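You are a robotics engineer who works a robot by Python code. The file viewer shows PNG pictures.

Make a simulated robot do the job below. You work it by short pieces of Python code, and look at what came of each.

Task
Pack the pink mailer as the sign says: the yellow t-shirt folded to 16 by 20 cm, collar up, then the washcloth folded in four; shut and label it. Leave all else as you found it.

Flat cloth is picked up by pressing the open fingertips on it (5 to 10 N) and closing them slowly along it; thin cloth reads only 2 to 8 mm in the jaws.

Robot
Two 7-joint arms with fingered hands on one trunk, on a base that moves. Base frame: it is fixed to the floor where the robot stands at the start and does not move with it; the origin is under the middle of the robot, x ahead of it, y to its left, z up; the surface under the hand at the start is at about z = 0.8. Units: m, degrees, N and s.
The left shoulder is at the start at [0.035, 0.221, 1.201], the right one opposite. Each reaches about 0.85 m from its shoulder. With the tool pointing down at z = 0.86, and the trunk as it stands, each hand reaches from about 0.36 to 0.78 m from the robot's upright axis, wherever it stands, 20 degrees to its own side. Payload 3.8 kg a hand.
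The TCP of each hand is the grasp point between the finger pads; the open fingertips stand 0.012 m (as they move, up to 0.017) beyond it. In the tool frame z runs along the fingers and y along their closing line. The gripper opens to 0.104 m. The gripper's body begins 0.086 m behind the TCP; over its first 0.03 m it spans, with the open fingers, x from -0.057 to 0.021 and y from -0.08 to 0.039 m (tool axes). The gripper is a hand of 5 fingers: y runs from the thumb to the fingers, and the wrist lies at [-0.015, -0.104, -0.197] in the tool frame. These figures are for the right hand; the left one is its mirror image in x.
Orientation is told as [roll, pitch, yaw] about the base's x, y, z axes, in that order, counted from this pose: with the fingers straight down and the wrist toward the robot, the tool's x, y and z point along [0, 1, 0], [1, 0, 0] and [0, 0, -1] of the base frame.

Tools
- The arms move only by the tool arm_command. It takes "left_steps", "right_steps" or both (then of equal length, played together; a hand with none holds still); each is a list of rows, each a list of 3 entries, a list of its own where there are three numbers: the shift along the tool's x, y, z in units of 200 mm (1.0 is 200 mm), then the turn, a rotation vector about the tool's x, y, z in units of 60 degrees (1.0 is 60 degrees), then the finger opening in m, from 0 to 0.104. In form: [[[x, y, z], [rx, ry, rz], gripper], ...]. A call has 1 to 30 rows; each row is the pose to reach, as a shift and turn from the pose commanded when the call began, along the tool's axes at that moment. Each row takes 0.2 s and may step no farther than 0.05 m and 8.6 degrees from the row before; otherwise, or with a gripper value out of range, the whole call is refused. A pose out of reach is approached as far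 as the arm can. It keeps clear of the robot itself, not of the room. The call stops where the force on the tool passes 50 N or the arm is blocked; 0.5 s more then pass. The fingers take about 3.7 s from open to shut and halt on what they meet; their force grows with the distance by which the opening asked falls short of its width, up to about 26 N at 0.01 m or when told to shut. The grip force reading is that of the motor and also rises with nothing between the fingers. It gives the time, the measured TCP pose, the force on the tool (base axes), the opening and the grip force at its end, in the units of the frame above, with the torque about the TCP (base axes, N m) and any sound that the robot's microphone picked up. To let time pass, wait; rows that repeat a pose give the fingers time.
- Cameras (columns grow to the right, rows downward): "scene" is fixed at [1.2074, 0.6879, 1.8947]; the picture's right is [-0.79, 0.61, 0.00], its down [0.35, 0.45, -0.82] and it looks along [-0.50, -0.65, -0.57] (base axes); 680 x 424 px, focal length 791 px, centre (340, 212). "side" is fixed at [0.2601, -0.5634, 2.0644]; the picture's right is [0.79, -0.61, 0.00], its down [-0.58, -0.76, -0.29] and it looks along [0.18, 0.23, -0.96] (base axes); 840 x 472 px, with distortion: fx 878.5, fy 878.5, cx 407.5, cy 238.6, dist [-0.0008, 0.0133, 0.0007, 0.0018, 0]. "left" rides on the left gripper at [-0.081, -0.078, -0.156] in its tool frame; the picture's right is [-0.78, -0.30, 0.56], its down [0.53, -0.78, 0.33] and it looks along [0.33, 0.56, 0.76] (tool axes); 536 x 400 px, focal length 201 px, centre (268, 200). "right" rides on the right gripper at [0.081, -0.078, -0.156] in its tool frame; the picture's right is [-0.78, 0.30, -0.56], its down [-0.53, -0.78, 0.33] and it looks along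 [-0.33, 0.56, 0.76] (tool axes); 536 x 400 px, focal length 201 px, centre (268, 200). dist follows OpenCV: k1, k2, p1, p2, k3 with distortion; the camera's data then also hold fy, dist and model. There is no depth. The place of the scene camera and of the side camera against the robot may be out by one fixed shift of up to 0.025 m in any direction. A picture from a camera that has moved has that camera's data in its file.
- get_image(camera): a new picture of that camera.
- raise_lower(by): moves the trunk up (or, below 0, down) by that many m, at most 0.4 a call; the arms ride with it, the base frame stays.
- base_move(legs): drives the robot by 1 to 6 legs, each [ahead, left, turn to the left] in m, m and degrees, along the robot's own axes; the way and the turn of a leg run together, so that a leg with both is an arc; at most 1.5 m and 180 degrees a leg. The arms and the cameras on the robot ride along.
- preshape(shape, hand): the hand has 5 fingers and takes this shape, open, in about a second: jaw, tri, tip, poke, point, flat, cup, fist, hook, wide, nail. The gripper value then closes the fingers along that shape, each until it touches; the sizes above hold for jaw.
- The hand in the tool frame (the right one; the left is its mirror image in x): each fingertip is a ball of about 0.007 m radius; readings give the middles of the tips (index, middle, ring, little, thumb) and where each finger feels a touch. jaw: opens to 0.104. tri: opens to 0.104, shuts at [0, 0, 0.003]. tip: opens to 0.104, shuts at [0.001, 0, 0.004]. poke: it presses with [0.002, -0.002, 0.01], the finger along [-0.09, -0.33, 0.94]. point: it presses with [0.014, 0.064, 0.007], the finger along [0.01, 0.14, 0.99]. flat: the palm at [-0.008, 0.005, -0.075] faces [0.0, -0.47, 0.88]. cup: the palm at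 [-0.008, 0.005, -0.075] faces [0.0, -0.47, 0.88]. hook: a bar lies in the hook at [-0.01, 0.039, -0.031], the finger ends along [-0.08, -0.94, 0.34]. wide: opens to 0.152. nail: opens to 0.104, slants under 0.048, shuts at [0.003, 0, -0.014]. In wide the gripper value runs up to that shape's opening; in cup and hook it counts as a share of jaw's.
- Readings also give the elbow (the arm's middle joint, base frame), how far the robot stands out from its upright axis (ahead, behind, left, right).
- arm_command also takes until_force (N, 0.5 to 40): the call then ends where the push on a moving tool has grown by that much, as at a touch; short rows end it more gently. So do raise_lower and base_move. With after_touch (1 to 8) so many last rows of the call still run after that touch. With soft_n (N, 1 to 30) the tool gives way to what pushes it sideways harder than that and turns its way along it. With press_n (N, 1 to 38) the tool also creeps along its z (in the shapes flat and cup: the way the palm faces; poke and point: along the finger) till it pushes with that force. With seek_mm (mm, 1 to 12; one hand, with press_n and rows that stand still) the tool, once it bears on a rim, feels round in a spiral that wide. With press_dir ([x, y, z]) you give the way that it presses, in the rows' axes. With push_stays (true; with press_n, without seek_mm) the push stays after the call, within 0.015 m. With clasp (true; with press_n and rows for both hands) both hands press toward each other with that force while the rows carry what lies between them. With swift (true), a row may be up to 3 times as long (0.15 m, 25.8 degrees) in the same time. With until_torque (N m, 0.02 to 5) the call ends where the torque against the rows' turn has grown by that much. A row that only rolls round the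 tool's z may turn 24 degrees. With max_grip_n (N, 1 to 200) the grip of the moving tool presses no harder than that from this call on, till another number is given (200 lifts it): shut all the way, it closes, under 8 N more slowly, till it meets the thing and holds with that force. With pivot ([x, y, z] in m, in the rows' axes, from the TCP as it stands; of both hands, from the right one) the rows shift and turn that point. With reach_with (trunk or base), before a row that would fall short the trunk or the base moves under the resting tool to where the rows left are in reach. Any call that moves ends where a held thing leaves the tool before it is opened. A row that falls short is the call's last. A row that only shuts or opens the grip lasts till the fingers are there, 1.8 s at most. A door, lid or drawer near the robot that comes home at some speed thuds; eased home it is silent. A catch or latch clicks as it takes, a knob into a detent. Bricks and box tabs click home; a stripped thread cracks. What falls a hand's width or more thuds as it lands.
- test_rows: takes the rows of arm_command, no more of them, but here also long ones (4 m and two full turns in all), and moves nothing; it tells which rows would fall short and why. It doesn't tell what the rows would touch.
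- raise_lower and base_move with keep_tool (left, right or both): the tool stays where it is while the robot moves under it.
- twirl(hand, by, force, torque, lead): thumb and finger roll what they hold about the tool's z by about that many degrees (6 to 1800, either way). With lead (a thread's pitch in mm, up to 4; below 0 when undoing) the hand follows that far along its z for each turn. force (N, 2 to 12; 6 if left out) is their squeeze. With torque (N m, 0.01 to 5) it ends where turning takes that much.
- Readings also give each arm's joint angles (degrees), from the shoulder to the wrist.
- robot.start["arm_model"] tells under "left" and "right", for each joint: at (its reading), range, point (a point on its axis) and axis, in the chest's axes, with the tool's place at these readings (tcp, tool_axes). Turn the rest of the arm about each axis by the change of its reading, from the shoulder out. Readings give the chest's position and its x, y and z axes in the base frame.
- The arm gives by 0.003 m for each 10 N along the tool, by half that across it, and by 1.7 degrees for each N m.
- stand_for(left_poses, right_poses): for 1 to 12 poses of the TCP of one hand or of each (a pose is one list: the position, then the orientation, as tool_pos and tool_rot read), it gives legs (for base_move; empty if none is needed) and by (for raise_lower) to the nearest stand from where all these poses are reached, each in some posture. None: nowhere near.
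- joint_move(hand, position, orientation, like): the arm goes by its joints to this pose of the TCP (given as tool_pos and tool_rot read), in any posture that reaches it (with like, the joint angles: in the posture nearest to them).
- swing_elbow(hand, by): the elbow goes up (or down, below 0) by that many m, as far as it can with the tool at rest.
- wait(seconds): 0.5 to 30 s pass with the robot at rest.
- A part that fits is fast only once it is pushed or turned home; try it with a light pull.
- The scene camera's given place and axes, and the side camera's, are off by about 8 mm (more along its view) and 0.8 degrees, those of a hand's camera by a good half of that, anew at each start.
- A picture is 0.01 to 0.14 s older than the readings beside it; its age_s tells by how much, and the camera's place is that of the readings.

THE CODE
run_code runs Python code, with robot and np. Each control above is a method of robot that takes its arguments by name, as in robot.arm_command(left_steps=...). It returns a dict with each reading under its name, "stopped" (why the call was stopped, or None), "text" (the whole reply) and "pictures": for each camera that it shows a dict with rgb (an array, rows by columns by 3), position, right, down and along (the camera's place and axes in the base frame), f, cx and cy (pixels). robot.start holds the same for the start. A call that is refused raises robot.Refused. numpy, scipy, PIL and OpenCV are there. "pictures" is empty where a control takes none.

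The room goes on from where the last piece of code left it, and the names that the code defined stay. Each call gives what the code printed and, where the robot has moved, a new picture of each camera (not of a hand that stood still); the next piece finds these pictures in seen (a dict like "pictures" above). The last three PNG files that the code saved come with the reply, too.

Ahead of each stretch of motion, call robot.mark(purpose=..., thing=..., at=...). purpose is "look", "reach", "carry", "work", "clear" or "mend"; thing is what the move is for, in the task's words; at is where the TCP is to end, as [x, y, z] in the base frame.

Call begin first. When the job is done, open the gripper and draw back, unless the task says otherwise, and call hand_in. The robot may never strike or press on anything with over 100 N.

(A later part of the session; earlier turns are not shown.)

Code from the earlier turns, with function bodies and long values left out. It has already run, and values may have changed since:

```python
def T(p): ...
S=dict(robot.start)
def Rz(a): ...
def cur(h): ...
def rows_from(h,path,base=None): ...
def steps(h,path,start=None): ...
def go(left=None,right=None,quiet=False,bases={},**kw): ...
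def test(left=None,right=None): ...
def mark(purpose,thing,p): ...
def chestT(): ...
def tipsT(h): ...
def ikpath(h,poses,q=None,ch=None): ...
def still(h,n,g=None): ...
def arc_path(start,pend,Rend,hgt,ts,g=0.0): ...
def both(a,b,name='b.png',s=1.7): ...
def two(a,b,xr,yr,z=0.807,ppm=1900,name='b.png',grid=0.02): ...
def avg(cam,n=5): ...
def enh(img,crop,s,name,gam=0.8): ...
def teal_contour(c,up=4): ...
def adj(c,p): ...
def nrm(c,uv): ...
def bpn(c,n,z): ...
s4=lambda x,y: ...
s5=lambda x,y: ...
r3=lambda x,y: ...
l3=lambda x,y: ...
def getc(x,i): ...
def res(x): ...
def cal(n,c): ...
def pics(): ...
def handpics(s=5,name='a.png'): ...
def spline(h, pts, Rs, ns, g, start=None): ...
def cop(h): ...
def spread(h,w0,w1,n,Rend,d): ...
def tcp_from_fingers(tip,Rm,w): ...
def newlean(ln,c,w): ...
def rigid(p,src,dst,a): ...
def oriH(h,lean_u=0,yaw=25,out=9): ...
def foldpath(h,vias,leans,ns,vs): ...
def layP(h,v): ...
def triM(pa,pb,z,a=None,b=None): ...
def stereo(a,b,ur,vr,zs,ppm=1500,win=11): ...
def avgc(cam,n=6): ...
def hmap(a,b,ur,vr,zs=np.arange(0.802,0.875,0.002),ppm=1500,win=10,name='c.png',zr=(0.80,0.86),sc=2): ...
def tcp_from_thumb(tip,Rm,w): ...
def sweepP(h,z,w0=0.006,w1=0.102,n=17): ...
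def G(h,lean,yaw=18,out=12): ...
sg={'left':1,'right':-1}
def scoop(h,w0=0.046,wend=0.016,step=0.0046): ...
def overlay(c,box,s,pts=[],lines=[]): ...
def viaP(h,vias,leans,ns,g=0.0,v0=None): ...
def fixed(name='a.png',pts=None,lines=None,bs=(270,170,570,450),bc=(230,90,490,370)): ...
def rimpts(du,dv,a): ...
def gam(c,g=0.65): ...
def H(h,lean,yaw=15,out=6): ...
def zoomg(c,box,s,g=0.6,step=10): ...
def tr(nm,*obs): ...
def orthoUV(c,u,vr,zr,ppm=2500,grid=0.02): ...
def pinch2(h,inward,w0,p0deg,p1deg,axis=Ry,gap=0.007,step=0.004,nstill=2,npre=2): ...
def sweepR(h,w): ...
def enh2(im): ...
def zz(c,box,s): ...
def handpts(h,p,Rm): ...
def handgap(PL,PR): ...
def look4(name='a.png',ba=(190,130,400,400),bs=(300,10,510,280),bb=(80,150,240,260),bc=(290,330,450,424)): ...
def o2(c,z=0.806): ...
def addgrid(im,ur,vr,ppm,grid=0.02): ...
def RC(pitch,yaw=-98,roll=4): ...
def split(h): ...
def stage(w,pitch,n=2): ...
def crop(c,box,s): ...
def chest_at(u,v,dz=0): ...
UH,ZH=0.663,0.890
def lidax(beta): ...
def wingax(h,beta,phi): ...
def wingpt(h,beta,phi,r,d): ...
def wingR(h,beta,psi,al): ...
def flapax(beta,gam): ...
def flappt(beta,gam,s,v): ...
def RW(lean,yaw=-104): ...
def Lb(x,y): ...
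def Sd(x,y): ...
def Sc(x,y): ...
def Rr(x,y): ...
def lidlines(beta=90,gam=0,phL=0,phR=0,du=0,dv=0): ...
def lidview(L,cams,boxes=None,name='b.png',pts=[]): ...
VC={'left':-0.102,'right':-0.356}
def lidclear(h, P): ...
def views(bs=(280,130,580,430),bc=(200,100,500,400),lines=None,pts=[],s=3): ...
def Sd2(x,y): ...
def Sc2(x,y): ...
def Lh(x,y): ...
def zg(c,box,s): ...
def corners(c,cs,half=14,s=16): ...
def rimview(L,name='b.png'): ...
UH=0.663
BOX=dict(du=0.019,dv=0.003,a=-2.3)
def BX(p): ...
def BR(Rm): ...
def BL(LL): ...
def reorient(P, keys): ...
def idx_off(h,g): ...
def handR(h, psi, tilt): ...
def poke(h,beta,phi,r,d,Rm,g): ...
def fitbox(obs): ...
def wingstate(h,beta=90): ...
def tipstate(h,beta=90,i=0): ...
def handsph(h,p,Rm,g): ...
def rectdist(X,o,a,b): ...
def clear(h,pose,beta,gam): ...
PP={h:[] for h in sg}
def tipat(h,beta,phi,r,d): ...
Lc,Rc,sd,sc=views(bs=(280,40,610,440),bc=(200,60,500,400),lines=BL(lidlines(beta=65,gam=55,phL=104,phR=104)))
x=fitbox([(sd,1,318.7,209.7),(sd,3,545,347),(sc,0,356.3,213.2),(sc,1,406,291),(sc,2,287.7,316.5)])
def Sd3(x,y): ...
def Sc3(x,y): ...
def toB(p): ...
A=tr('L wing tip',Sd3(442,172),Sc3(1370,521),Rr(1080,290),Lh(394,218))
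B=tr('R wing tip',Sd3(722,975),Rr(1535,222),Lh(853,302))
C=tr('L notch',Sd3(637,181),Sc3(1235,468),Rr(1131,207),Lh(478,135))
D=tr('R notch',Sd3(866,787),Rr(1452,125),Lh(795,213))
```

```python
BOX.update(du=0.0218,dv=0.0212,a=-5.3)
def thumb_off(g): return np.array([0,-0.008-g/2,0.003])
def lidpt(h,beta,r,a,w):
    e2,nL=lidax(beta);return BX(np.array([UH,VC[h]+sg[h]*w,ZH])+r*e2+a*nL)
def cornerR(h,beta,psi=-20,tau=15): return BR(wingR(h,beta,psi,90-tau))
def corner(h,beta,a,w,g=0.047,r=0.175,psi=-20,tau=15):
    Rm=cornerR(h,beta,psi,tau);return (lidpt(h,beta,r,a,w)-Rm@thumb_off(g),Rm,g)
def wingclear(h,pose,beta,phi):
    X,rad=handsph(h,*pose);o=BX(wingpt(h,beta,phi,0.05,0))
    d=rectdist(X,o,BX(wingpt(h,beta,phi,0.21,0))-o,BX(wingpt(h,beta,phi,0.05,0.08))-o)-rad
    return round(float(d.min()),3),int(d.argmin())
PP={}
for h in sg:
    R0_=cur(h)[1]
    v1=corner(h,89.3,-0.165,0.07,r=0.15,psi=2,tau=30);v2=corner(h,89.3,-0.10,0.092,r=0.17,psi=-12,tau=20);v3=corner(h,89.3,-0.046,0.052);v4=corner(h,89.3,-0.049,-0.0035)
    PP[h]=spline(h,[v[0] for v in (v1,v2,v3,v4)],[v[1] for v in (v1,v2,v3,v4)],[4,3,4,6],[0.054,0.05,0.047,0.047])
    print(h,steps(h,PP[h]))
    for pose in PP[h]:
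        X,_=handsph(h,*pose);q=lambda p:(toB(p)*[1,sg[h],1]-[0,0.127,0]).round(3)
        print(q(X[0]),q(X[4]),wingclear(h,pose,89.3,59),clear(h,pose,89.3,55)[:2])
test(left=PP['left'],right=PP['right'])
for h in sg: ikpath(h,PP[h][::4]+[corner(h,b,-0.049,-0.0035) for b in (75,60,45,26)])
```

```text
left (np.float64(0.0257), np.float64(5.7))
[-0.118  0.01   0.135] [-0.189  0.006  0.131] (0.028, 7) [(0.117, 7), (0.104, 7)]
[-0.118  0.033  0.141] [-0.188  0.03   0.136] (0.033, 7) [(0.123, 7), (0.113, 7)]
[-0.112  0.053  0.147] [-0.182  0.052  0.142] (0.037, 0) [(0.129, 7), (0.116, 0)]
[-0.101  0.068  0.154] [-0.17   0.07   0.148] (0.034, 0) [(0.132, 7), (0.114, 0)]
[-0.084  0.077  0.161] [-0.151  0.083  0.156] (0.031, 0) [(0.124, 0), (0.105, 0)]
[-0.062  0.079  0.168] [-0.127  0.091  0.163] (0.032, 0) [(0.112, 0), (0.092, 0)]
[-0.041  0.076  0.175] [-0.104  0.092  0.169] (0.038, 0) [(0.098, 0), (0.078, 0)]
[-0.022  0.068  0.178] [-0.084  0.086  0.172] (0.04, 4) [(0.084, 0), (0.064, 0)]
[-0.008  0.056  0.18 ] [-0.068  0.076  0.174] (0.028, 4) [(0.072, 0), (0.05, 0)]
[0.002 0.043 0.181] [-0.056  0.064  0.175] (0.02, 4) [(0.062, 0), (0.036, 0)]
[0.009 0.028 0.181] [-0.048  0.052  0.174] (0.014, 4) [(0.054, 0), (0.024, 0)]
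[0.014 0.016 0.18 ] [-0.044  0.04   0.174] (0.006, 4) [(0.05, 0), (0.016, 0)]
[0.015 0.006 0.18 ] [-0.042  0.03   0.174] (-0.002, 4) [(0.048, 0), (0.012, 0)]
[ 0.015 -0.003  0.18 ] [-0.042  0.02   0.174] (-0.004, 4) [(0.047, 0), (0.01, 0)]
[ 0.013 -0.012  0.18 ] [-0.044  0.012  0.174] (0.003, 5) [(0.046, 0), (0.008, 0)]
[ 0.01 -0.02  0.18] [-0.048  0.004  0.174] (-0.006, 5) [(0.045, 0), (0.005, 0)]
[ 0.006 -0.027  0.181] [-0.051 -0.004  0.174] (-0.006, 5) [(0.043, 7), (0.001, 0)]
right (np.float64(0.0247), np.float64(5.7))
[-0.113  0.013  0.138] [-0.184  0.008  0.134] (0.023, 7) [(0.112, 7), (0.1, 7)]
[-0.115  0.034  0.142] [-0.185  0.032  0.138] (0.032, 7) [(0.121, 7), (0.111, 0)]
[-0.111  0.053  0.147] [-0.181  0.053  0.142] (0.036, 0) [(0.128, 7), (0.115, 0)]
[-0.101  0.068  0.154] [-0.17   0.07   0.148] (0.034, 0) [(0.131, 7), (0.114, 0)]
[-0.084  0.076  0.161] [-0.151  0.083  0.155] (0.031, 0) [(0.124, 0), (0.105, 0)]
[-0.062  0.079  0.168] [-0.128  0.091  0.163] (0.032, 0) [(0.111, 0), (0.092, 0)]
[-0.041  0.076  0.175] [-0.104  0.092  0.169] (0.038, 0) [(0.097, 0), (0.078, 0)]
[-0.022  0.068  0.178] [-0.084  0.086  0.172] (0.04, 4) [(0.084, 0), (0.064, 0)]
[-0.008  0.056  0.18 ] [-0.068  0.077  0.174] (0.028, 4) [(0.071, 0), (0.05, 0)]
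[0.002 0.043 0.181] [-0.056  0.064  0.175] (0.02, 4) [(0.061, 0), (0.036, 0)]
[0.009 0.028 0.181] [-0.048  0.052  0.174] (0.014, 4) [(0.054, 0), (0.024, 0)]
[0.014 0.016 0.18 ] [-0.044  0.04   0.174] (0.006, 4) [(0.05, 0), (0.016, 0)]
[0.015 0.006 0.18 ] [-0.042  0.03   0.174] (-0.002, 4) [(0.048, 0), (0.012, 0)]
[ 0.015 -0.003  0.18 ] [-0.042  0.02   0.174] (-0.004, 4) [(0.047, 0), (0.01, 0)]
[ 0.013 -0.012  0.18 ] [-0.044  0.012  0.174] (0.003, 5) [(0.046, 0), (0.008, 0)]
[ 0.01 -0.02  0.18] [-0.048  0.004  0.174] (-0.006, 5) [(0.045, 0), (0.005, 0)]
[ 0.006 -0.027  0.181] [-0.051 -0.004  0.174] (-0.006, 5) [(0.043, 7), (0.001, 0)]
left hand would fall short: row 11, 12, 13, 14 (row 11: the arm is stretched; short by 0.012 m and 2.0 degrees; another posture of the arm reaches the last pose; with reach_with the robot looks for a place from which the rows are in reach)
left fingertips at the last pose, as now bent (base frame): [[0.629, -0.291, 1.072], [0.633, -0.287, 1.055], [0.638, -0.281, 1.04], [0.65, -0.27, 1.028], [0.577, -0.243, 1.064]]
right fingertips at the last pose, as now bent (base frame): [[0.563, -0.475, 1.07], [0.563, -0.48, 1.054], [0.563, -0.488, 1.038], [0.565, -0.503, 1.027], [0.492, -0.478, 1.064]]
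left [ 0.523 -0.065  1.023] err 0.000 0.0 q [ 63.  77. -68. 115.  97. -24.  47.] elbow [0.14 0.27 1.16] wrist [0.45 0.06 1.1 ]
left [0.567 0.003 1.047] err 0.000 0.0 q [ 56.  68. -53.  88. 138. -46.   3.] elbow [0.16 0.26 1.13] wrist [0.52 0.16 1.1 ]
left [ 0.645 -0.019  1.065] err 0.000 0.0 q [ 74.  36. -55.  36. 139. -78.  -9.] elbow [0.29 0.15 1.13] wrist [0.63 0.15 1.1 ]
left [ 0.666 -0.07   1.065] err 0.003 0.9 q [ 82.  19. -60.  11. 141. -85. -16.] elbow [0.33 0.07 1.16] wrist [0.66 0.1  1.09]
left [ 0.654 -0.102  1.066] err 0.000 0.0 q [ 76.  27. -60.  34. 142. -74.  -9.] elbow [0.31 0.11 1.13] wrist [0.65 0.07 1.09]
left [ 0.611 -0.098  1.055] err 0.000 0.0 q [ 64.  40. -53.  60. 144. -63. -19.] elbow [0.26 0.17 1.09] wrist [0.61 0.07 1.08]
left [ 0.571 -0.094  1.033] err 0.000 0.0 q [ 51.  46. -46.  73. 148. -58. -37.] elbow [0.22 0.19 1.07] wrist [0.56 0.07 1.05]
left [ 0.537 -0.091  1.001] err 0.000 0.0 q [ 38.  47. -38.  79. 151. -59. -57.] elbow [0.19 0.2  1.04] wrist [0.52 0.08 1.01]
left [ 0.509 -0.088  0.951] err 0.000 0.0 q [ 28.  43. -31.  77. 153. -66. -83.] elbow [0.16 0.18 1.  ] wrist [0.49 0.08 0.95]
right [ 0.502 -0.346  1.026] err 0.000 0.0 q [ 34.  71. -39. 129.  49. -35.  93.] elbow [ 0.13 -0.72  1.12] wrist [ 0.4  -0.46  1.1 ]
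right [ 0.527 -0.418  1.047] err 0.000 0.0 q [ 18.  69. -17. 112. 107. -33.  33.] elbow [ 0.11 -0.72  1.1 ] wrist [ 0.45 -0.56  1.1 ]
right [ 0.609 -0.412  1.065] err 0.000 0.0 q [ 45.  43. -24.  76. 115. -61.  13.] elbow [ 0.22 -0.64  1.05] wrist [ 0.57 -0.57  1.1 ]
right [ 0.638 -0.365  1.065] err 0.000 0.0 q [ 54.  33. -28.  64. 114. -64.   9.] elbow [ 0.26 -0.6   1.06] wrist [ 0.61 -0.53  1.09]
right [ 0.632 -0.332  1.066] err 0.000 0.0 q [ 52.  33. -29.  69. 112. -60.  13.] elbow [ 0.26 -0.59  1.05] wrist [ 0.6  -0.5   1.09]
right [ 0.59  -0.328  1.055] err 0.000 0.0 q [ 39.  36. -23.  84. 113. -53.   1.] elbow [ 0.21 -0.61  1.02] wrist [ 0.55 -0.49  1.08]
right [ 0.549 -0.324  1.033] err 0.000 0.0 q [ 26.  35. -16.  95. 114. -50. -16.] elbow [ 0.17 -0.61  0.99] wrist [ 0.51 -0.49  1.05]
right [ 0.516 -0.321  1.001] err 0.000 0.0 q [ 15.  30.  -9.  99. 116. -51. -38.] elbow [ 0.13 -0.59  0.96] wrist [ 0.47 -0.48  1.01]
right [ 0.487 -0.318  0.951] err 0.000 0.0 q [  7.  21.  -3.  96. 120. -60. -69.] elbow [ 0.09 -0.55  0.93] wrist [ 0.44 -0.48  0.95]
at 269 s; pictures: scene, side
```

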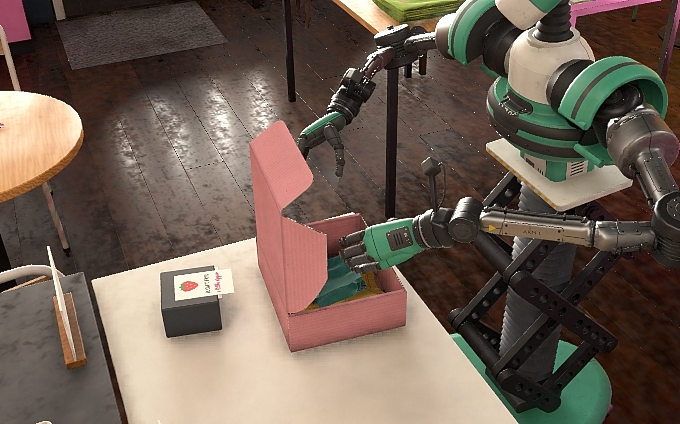

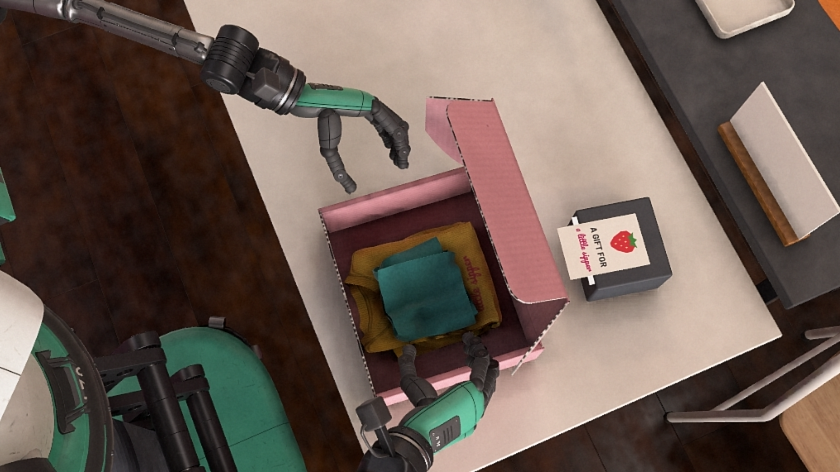

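```python
PS=-13;GC=0.046
PP={}
for h in sg:
    v1=corner(h,89.3,-0.165,0.065,r=0.15,psi=4,tau=30);v2=corner(h,89.3,-0.105,0.082,r=0.17,psi=-6,tau=20);v3=corner(h,89.3,-0.052,0.05,g=GC,psi=PS+2);v3b=corner(h,89.3,-0.047,0.018,g=GC,psi=PS);v4=corner(h,89.3,-0.050,-0.0035,g=GC,psi=PS)
    vs=(v1,v2,v3,v3b,v4)
    PP[h]=spline(h,[v[0] for v in vs],[v[1] for v in vs],[4,3,4,3,4],[0.054,0.05,GC,GC,GC])
    print(h,steps(h,PP[h]))
    for pose in PP[h][8:]:
        X,_=handsph(h,*pose);q=lambda p:(toB(p)*[1,sg[h],1]-[0,0.127,0]).round(3)
        print(q(X[0]),q(X[4]),wingclear(h,pose,89.3,59),clear(h,pose,89.3,55)[:2])
    print(min(wingclear(h,pose,89.3,59)[0] for pose in PP[h][:9]))
t=robot.test_rows(left_steps=rows_from('left',PP['left']),right_steps=rows_from('right',PP['right']))['text'];print(t)
if 'every row' in t:
    mark('mend','mailer wings',PP['right'][-1][0])
    r=go(left=PP['left'],right=PP['right'])
    for h in sg: print(h,r.get(h+'_touch'),T(S[h+'_moment']),tipstate(h,89.3,4))
    Lc,Rc,sd,sc=views(bs=(300,20,630,440),bc=(170,40,470,400),lines=BL(lidlines(beta=89.3,gam=55,phL=98,phR=98)))
```

```text
left (np.float64(0.025), np.float64(4.7))
[-0.012  0.058  0.18 ] [-0.074  0.07   0.174] (0.022, 4) [(0.074, 0), (0.052, 0)]
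[-0.002  0.048  0.181] [-0.062  0.061  0.174] (0.014, 4) [(0.065, 0), (0.041, 0)]
[0.005 0.036 0.181] [-0.054  0.05   0.174] (0.009, 4) [(0.058, 0), (0.03, 0)]
[0.009 0.024 0.181] [-0.05   0.039  0.174] (0.001, 4) [(0.052, 0), (0.019, 0)]
[0.01  0.012 0.181] [-0.049  0.027  0.174] (-0.006, 4) [(0.047, 0), (0.01, 0)]
[0.01  0.002 0.181] [-0.049  0.018  0.174] (0.002, 4) [(0.045, 0), (0.005, 0)]
[ 0.009 -0.006  0.181] [-0.05   0.01   0.174] (-0.004, 5) [(0.045, 0), (0.004, 0)]
[ 0.008 -0.011  0.181] [-0.05   0.005  0.174] (-0.009, 5) [(0.045, 0), (0.004, 0)]
[ 0.008 -0.016  0.181] [-0.051  0.     0.174] (-0.007, 5) [(0.044, 0), (0.003, 0)]
[ 0.007 -0.02   0.181] [-0.052 -0.004  0.174] (-0.003, 5) [(0.044, 7), (0.002, 0)]
0.022
right (np.float64(0.0239), np.float64(4.7))
[-0.012  0.058  0.18 ] [-0.074  0.07   0.174] (0.022, 4) [(0.073, 0), (0.052, 0)]
[-0.002  0.048  0.181] [-0.062  0.061  0.174] (0.015, 4) [(0.065, 0), (0.041, 0)]
[0.005 0.036 0.181] [-0.054  0.05   0.174] (0.009, 4) [(0.057, 0), (0.03, 0)]
[0.009 0.024 0.18 ] [-0.05   0.039  0.174] (0.001, 4) [(0.051, 0), (0.019, 0)]
[0.01  0.012 0.181] [-0.049  0.027  0.174] (-0.006, 4) [(0.047, 0), (0.01, 0)]
[0.01  0.002 0.181] [-0.049  0.018  0.174] (0.002, 4) [(0.045, 0), (0.005, 0)]
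[ 0.009 -0.006  0.181] [-0.05   0.01   0.174] (-0.004, 5) [(0.045, 0), (0.004, 0)]
[ 0.008 -0.011  0.181] [-0.05   0.005  0.174] (-0.009, 5) [(0.045, 0), (0.004, 0)]
[ 0.008 -0.016  0.181] [-0.051  0.     0.174] (-0.007, 5) [(0.044, 0), (0.003, 0)]
[ 0.007 -0.02   0.181] [-0.052 -0.004  0.174] (-0.003, 5) [(0.043, 7), (0.002, 0)]
0.022
every row is in reach
left fingertips at the last pose, as now bent (base frame): [[0.633, -0.284, 1.072], [0.636, -0.28, 1.054], [0.64, -0.273, 1.04], [0.651, -0.261, 1.028], [0.575, -0.243, 1.064]]
right fingertips at the last pose, as now bent (base frame): [[0.561, -0.483, 1.07], [0.561, -0.487, 1.054], [0.56, -0.496, 1.038], [0.56, -0.511, 1.027], [0.49, -0.477, 1.064]]
t 272.8 stopped: None
  left uvz [ 0.6529 -0.0976  1.065 ] rpyT [-75.   -0.6 -18.4] F [ 0.2  1.8 -0.6] w 0.0464 gf 0.0 q [70.1, 36.2, -57.6, 51.6, 140.6, -61.7, -2.8]
  right uvz [ 0.6318 -0.3368  1.0648] rpyT [74.8 -0.6  7.8] F [ 0.7 -2.7 -0.1] w 0.0464 gf 0.0 q [51.2, 41.3, -37.7, 78.2, 117.3, -46.2, 17.1]
  | left_touch: [-, -, -, -, [-0.0031, -0.0342, 0.0109]]
  | right_touch: [-, -, -, -, [0.0035, -0.0328, 0.0117]]
  | left joints allow a turn about the tool's z of: [30.0, -70.0]
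  | right joints allow a turn about the tool's z of: [110.0, -60.0]
left [None, None, None, None, [-0.0031, -0.0342, 0.0109]] [ 0.0677  0.0176 -0.11  ] [  0.175    0.0499 102.0064]
right [None, None, None, None, [0.0035, -0.0328, 0.0117]] [ 0.1295 -0.1006  0.15  ] [  0.1746   0.0486 102.6596]
at 273 s; pictures: scene, right, left, side, c.png, a.png
```

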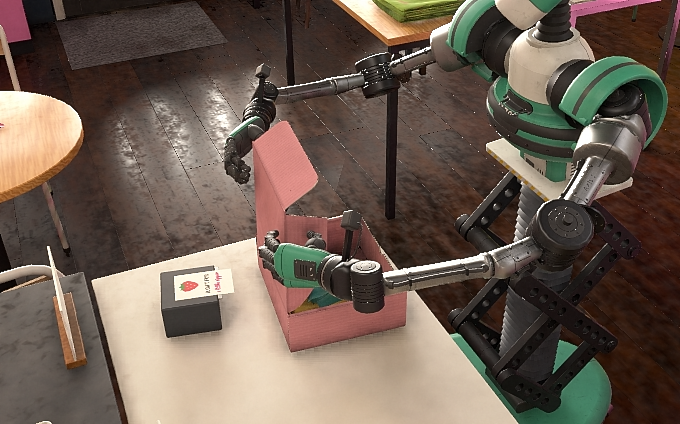

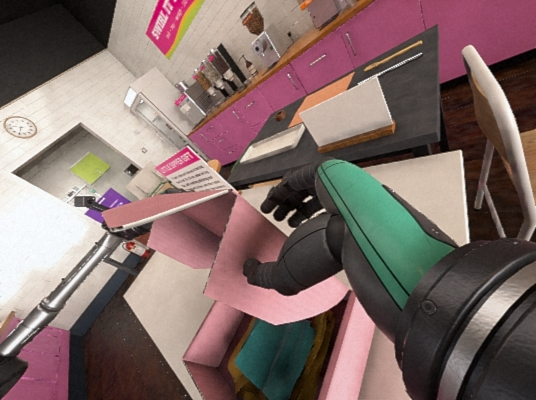

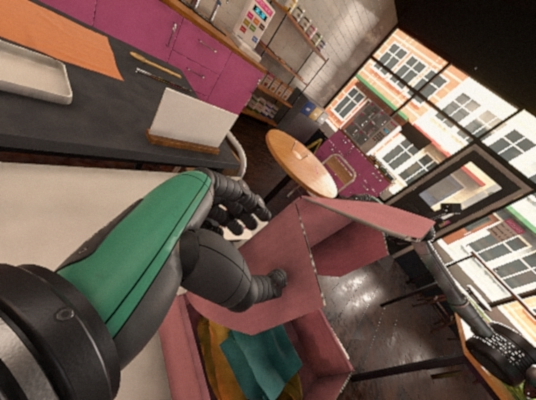

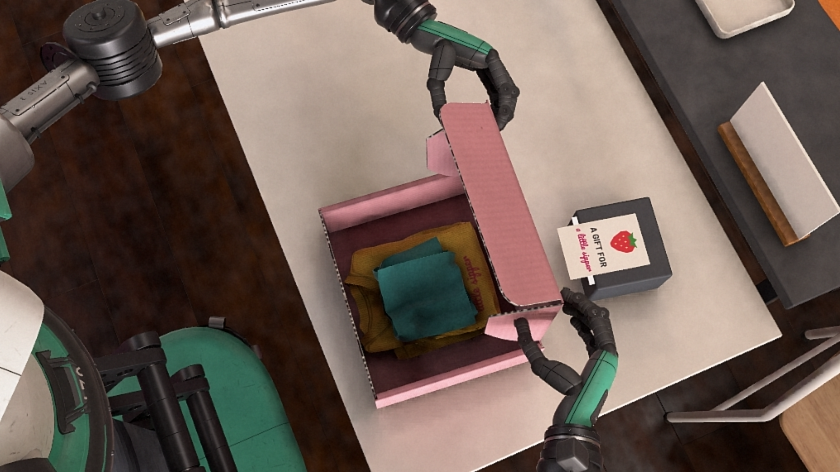

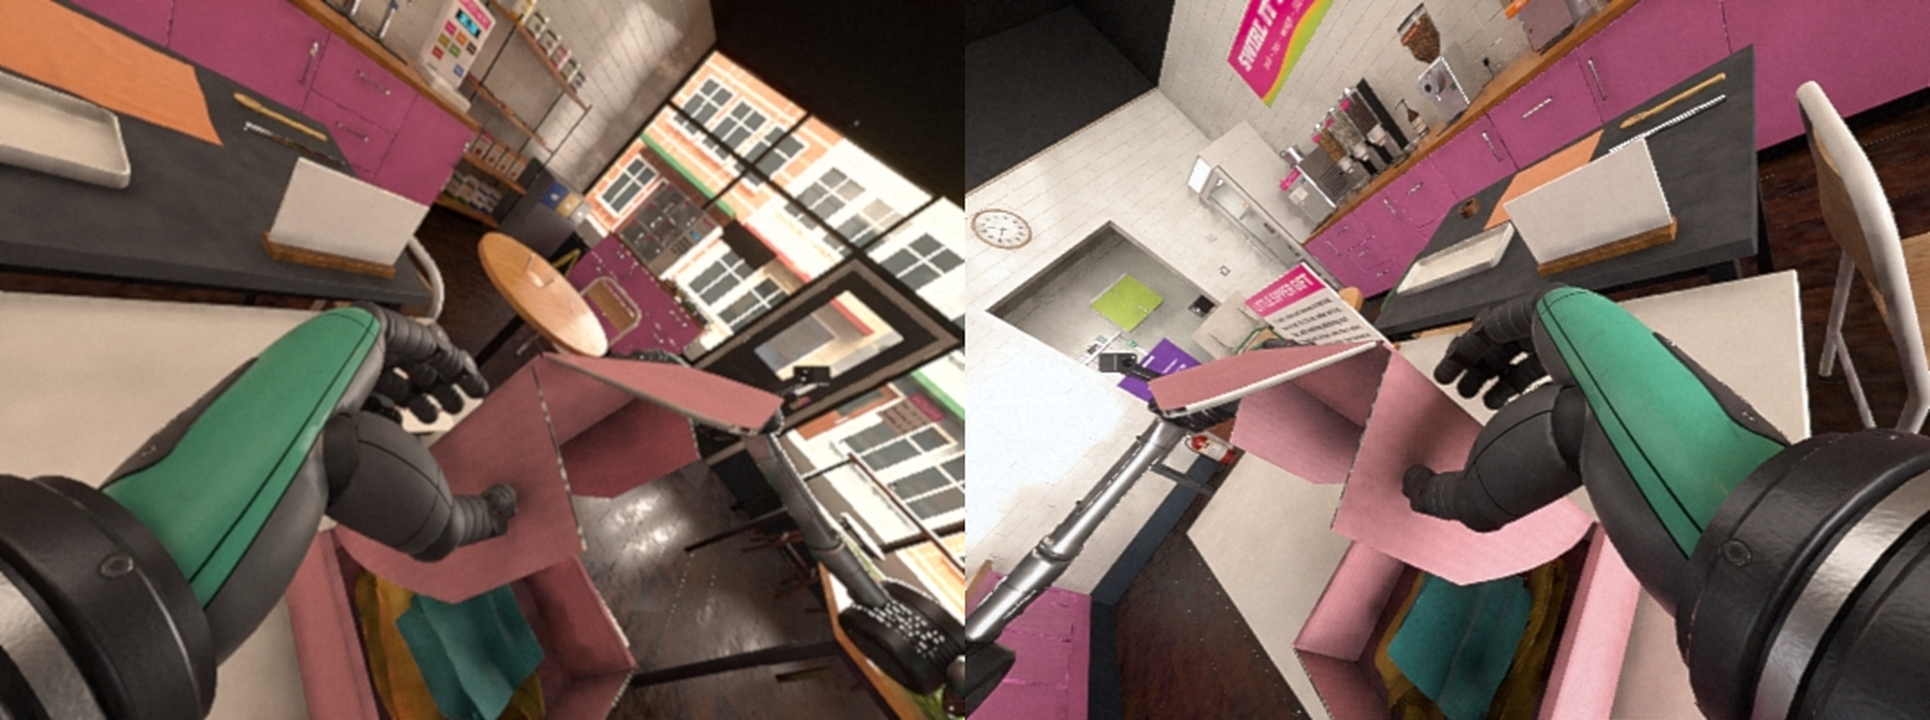

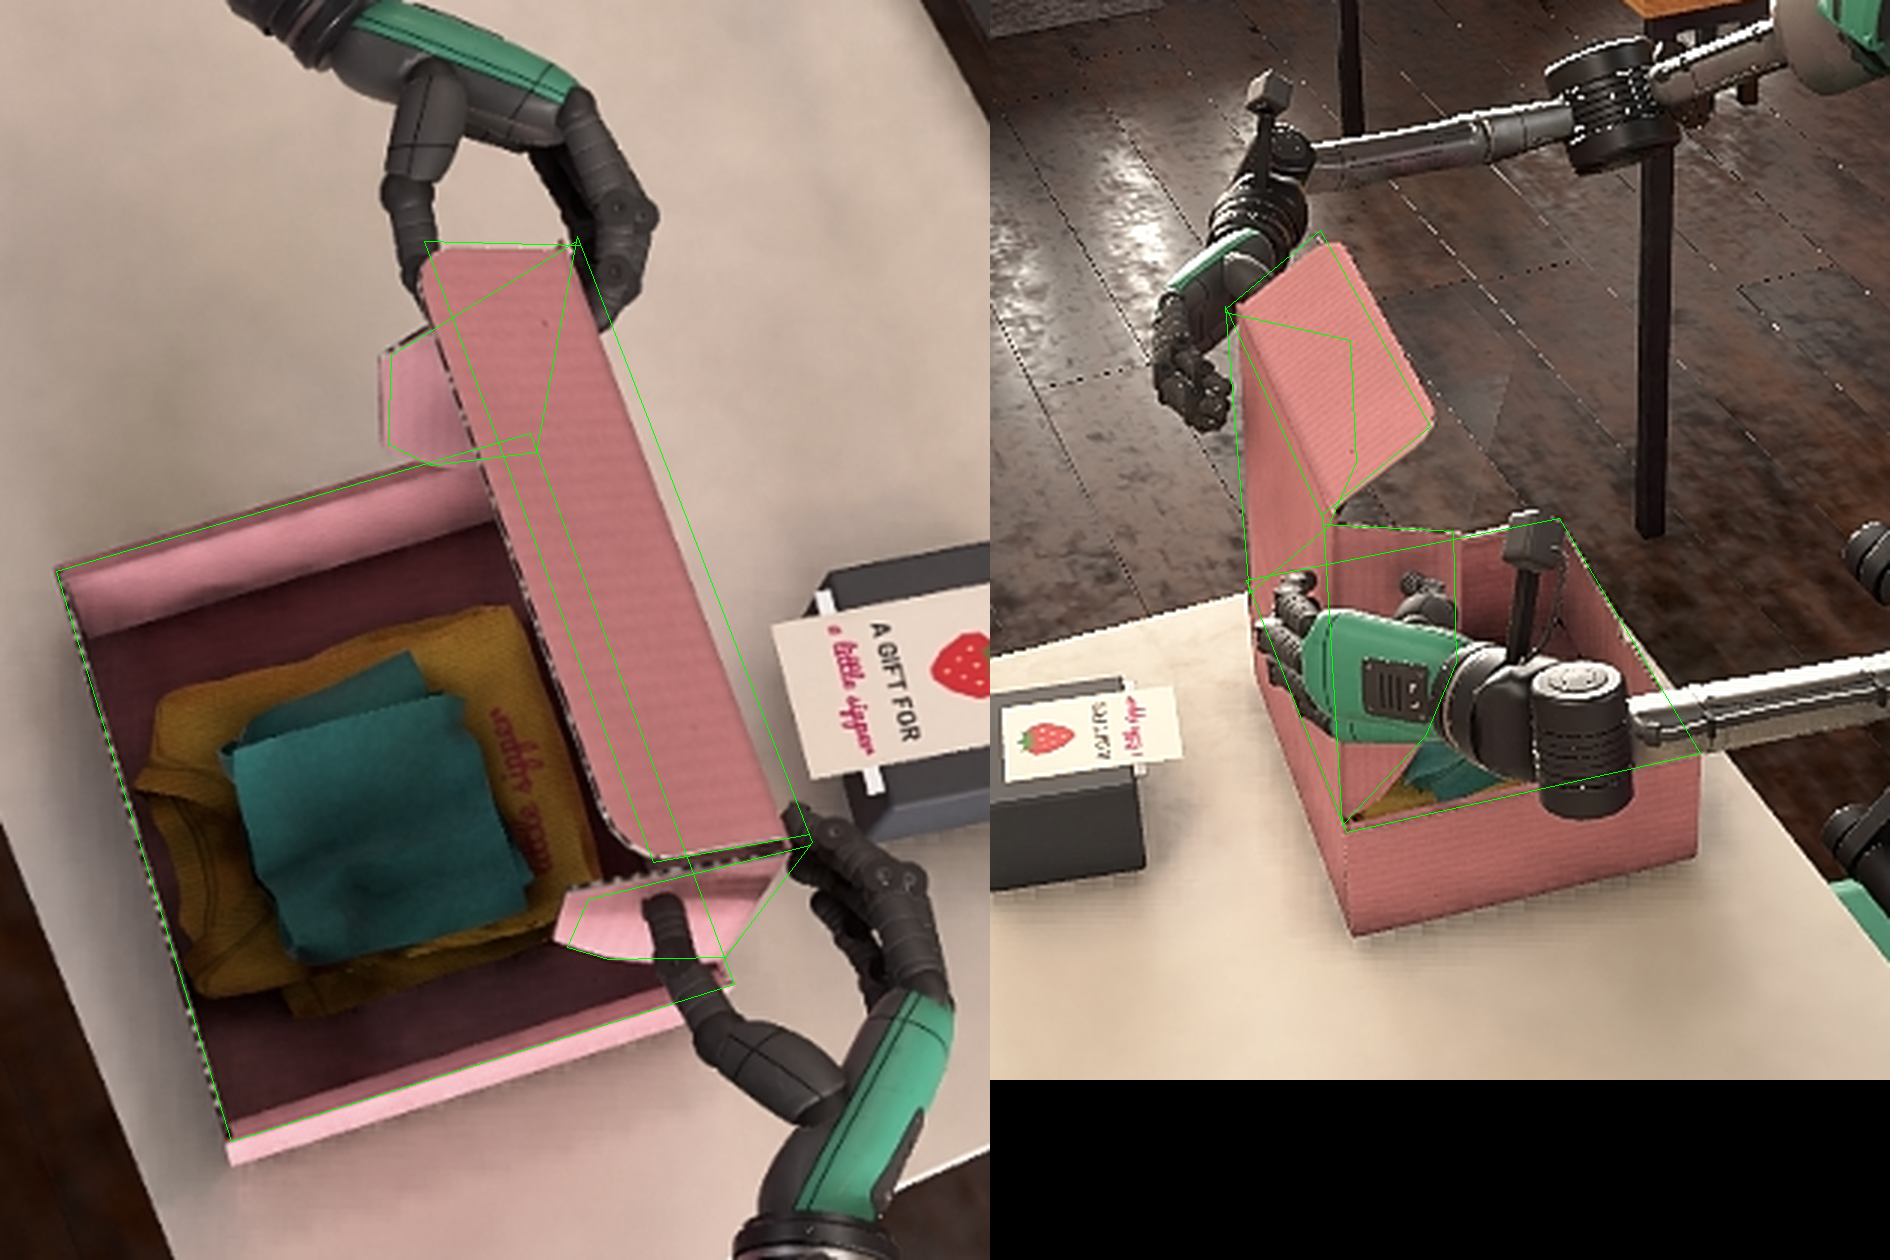

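```python
bs_=[87,83,78,72,66,60,55,50]
PP={h:[corner(h,b,-0.050,-0.0035,g=GC,psi=PS) for b in bs_] for h in sg}
for h in sg: print(steps(h,PP[h]))
t=robot.test_rows(left_steps=rows_from('left',PP['left']),right_steps=rows_from('right',PP['right']))['text'];print(t[:200])
if 'every row' in t:
    mark('work','mailer lid',PP['right'][-1][0])
    r=go(left=PP['left'],right=PP['right'])
    for h in sg: print(h,r.get(h+'_touch'),T(S[h+'_moment']),tipstate(h,50,4))
    Lc,Rc,sd,sc=views(bs=(270,60,600,460),bc=(200,60,500,400),lines=BL(lidlines(beta=50,gam=55,phL=98,phR=98)))
```

```text
(np.float64(0.0185), np.float64(6.0))
(np.float64(0.0185), np.float64(6.0))
every row is in reach
left fingertips at the last pose, as now bent (base frame): [[0.52, -0.242, 1.035], [0.533, -0.241, 1.023], [0.546, -0.238, 1.013], [0.562, -0.228, 1.007], [0.487, -0.211, 0.993]
t 274.9 stopped: None
  left uvz [ 0.547  -0.0875  1.0133] rpyT [-64.1 -39.1 -22. ] F [0.2 1.4 2.1] w 0.0467 gf 0.0 q [30.2, 41.6, -24.6, 82.1, 142.3, -55.9, -46.6]
  right uvz [ 0.5239 -0.3251  1.013 ] rpyT [ 64.3 -38.5  11.3] F [-0.6 -1.5  0.5] w 0.0467 gf 0.0 q [13.8, 36.9, -13.9, 101.7, 126.0, -38.9, -36.9]
  | left_touch: [[-0.0072, 0.0245, 0.0052], -, -, -, [-0.0038, -0.0342, 0.0106]]
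  | right_touch: [-, -, -, -, [0.0032, -0.0347, 0.0105]]
  | left joints allow a turn about the tool's z of: [70.0, -200.0]
  | right joints allow a turn about the tool's z of: [30.0, -150.0]
left [[-0.0072, 0.0245, 0.0052], None, None, None, [-0.0038, -0.0342, 0.0106]] [ 0.1254  0.074  -0.07  ] [  0.1762   0.0494 102.7689]
right [None, None, None, None, [0.0032, -0.0347, 0.0105]] [ 0.0345 -0.053   0.05  ] [  0.1761   0.0505 103.9479]
at 275 s; pictures: scene, right, left, side, c.png, a.png
```

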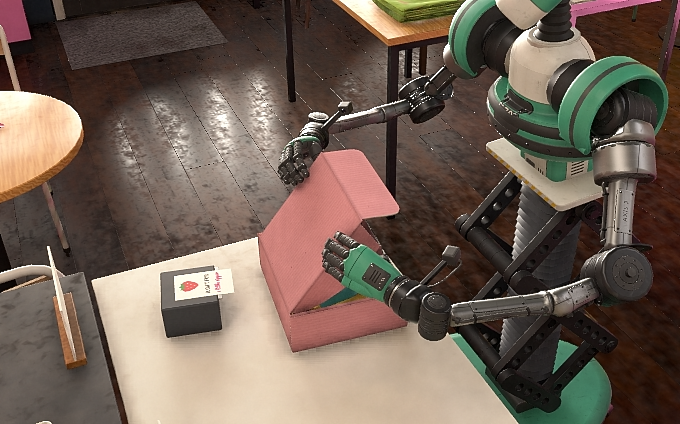

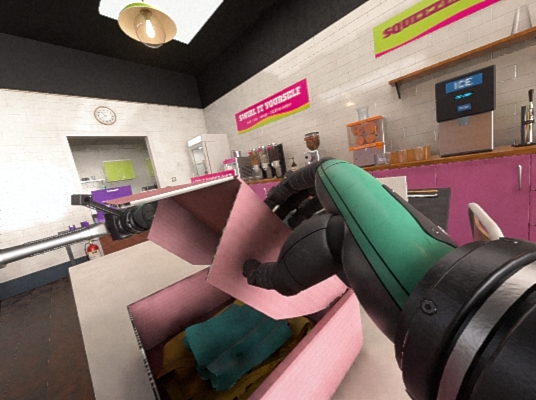

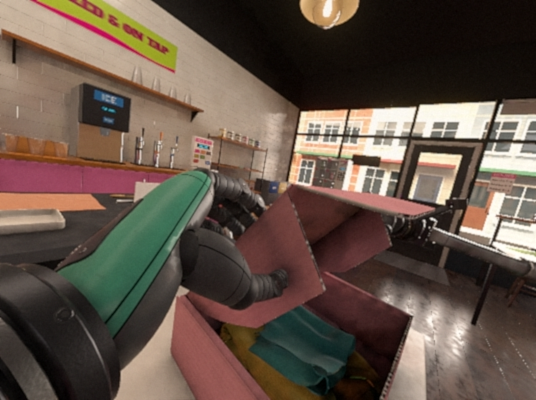

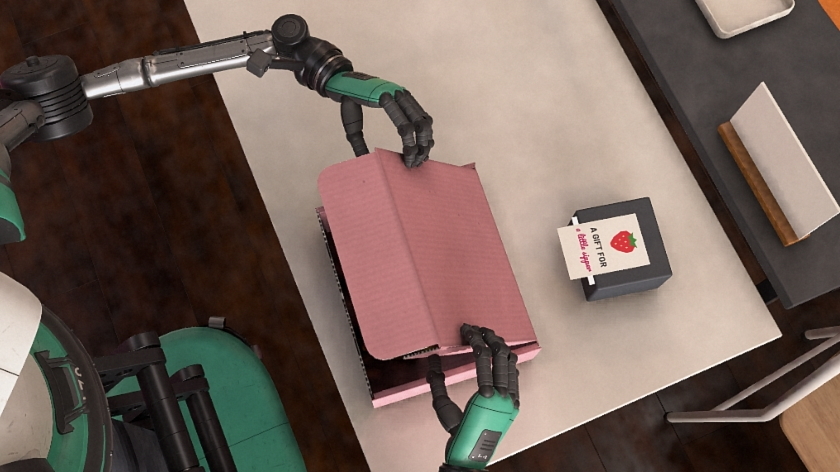

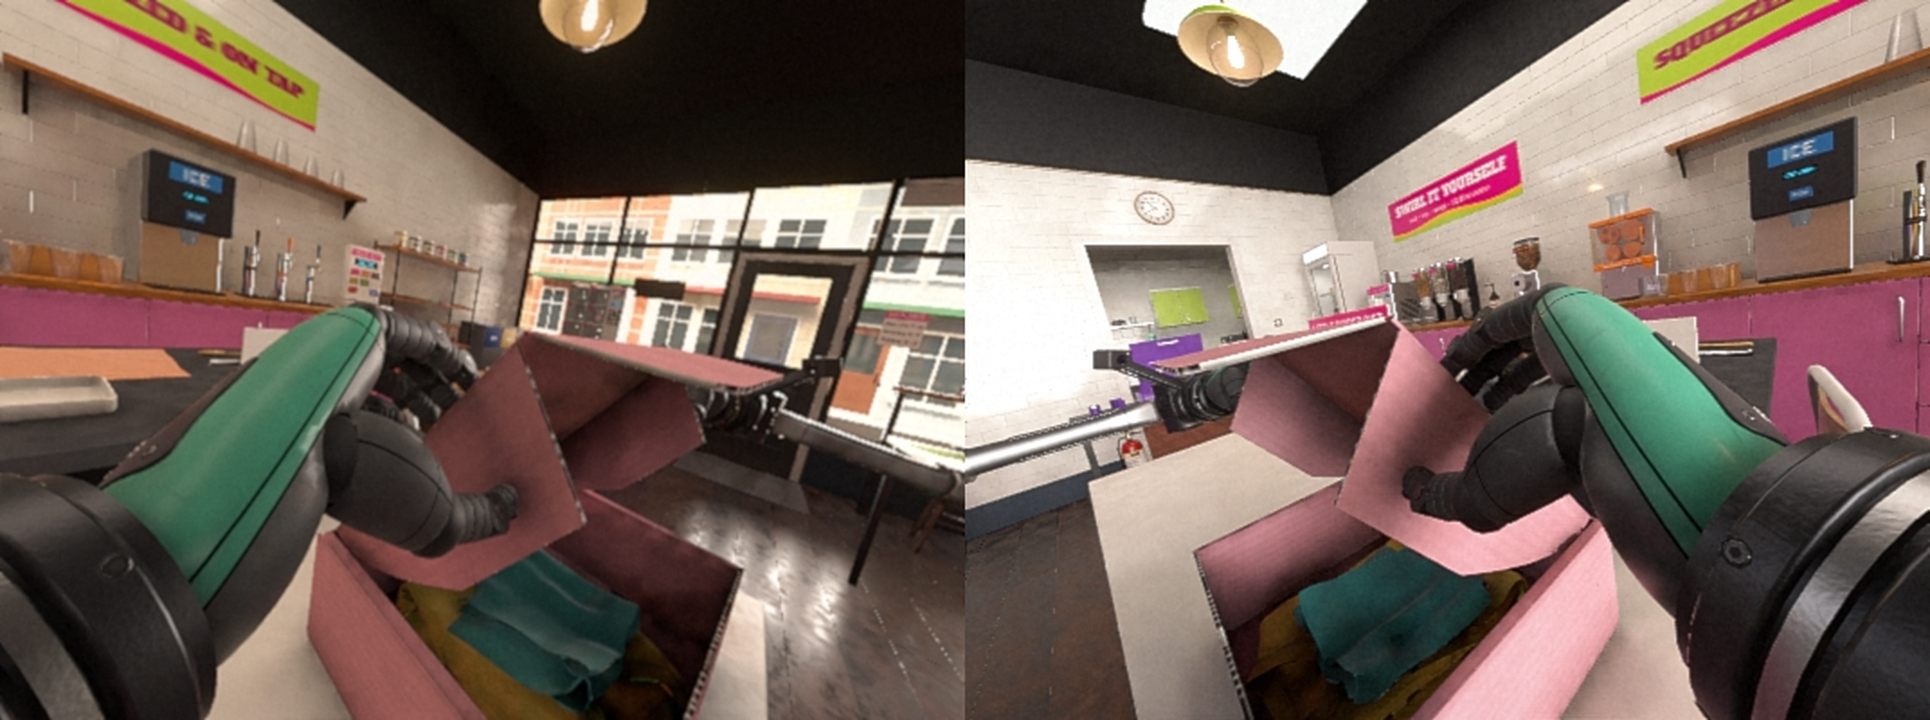

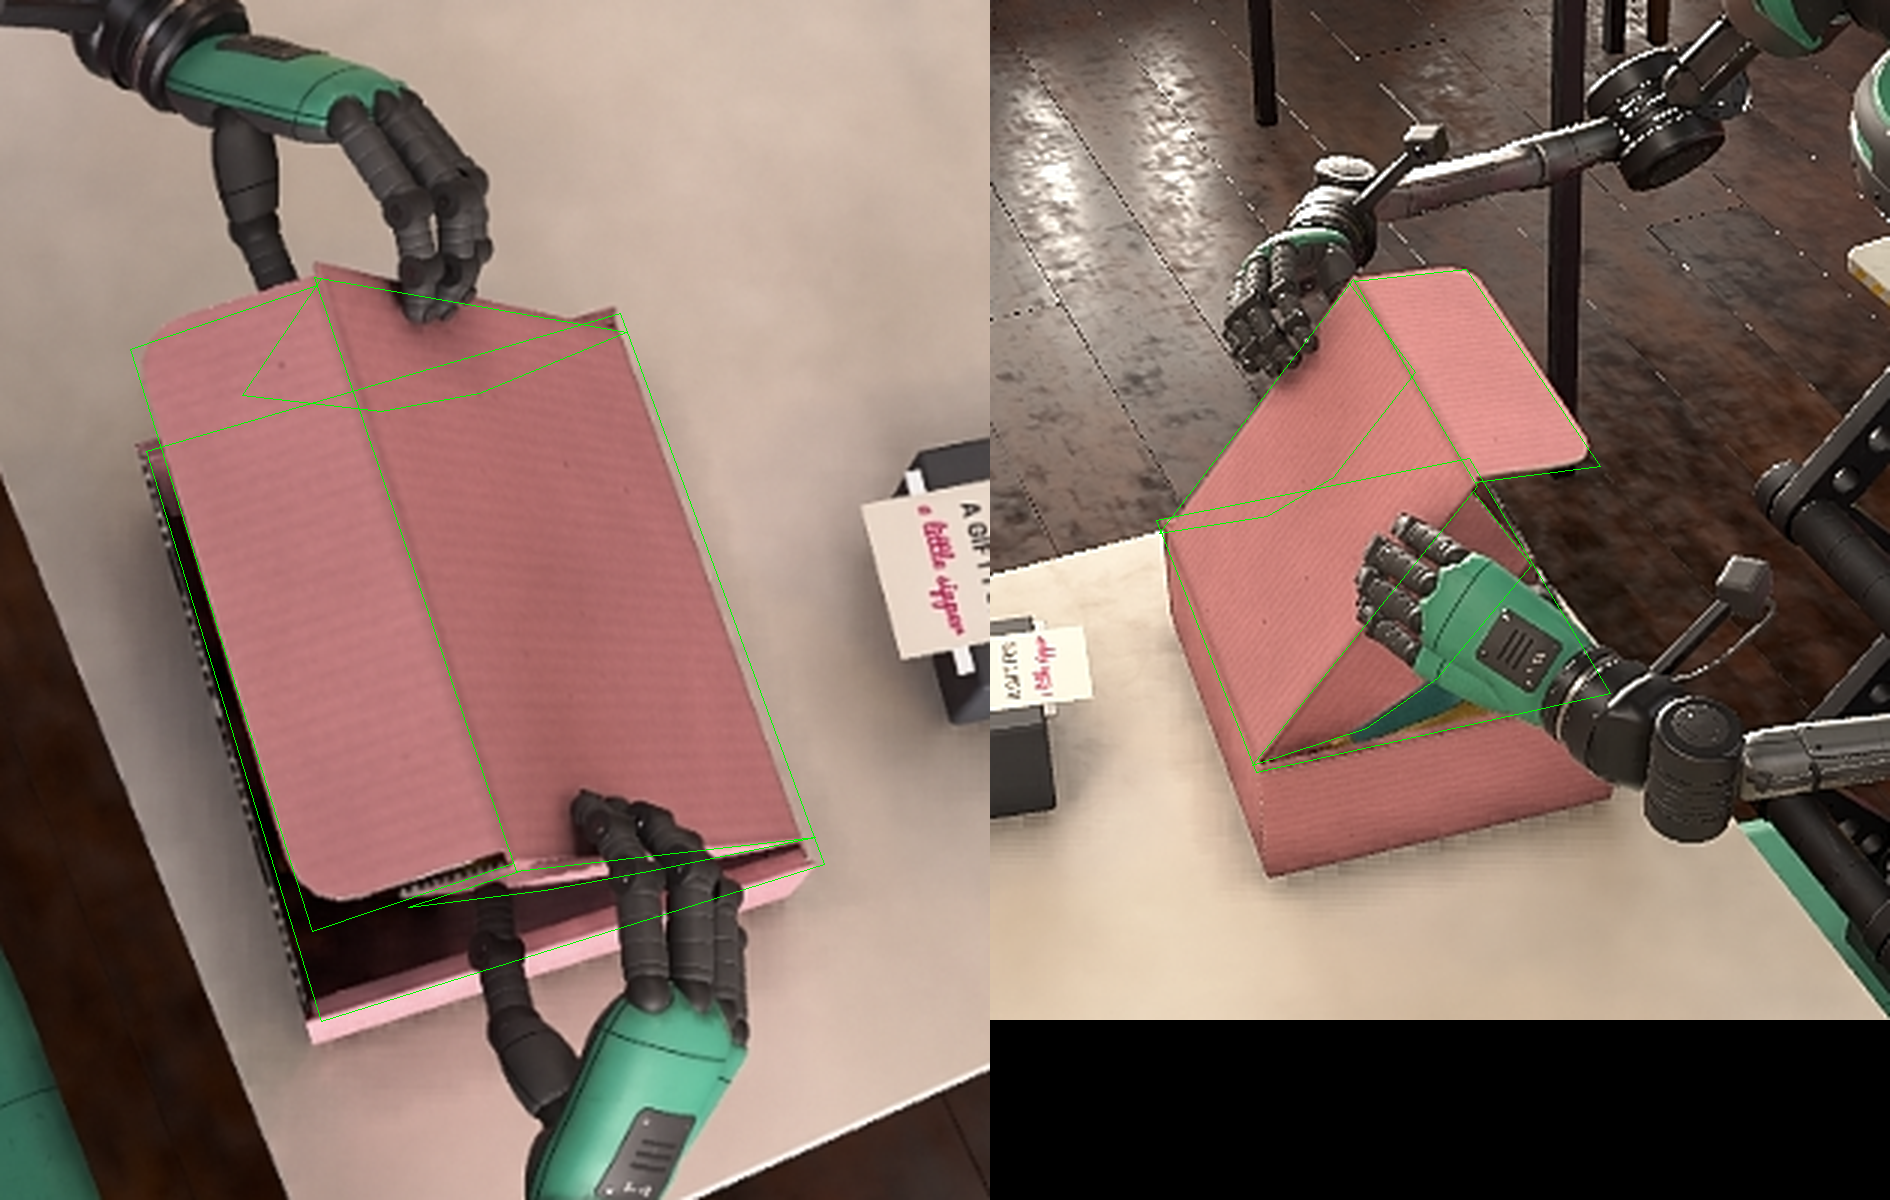

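```python
x=fitbox([(sd,1,316.3,208),(sd,0,373.7,400.5),(sd,3,540.5,347.3),(sd,2,474.7,163),(sc,2,289.3,316)])
BOX.update(du=x[0],dv=x[1],a=x[2])
def cornerI(h,beta,a,w,g=GC,r=0.181,psi=PS,tau=15):
    Rm=cornerR(h,beta,psi,tau);return (lidpt(h,beta,r,a,w)-Rm@idx_off(h,g),Rm,g)
for h in sg:
    q=toB(tipsT(h)[0]);e2,nL=lidax(50);print(h,'index r,a,w',q@e2,q@nL,q[1]*sg[h]-0.127)
tab=[(46,-13),(41,-13),(36.5,-13),(32.5,-14),(29.5,-19),(27.5,-24),(27,-27)]
PP={h:[cornerI(h,b,0.0075,-0.0205+0.0001*(ps+13)*-1*0,r=0.180,psi=ps) for b,ps in tab] for h in sg}
for h in sg:
    print(steps(h,PP[h]),[clear(h,p,b,55) for p,(b,_) in zip(PP[h][-2:],tab[-2:])],[(toB(handsph(h,*p)[0][4])[1]*sg[h]-0.127).round(4) for p in PP[h]])
t=robot.test_rows(left_steps=rows_from('left',PP['left']),right_steps=rows_from('right',PP['right']))['text'];print(t[:200])
if 'every row' in t:
    mark('work','mailer lid',PP['right'][-1][0])
    r=go(left=PP['left'],right=PP['right'])
    for h in sg: print(h,r.get(h+'_touch'),T(S[h+'_moment']))
    Lc,Rc,sd,sc=views(bs=(270,60,600,460),bc=(200,60,500,400),lines=BL(lidlines(beta=27,gam=55,phL=90,phR=90)))
```

```text
[ 0.0188  0.0238 -5.6641] [ 0.1  0.9 -0.3 -1.5  0.7  0.6  0.   0.9  0.7  1.5]
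left index r,a,w 0.18028001844880562 0.01041945047007318 -0.0223
right index r,a,w 0.17986704417205476 0.011378331196098117 -0.018000000000000002
(np.float64(0.016), np.float64(5.8)) [[(0.045, 0), (0.0, 0), (0.03, 4), 0.112], [(0.045, 0), (0.001, 0), (0.029, 4), 0.12]] [np.float64(-0.0043), np.float64(-0.0043), np.float64(-0.0043), np.float64(-0.0033), np.float64(0.0017), np.float64(0.0066), np.float64(0.0094)]
(np.float64(0.0163), np.float64(5.8)) [[(0.045, 0), (0.0, 0), (0.03, 4), 0.112], [(0.045, 0), (0.001, 0), (0.029, 4), 0.12]] [np.float64(-0.0043), np.float64(-0.0043), np.float64(-0.0043), np.float64(-0.0033), np.float64(0.0017), np.float64(0.0066), np.float64(0.0094)]
every row is in reach
left fingertips at the last pose, as now bent (base frame): [[0.474, -0.223, 0.978], [0.49, -0.225, 0.972], [0.506, -0.224, 0.97], [0.525, -0.217, 0.972], [0.466, -0.188, 0.927]]
t 276.8 stopped: None
  left uvz [ 0.5103 -0.0772  0.9548] rpyT [-34.  -52.5 -53.7] F [ 0.5 -0.6  2.5] w 0.0441 gf 0.0 q [27.5, 36.2, -18.7, 75.5, 134.3, -74.7, -71.4]
  right uvz [ 0.4857 -0.325   0.9543] rpyT [ 32.9 -52.9  43.2] F [-0.1 -0.1 -0.5] w 0.0445 gf 0.1 q [10.0, 31.4, -9.5, 97.6, 122.9, -56.5, -65.8]
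  | left_touch: [[-0.0062, 0.025, 0.0065], -, -, -, -]
  | left joints allow a turn about the tool's z of: [90.0, -240.0]
  | right joints allow a turn about the tool's z of: [40.0, -130.0]
left [[-0.0062, 0.025, 0.0065], None, None, None, None] [ 0.0362  0.0198 -0.05  ]
right None [ 0.1245 -0.0812 -0.03  ]
at 277 s; pictures: scene, right, left, side, c.png, a.png
```

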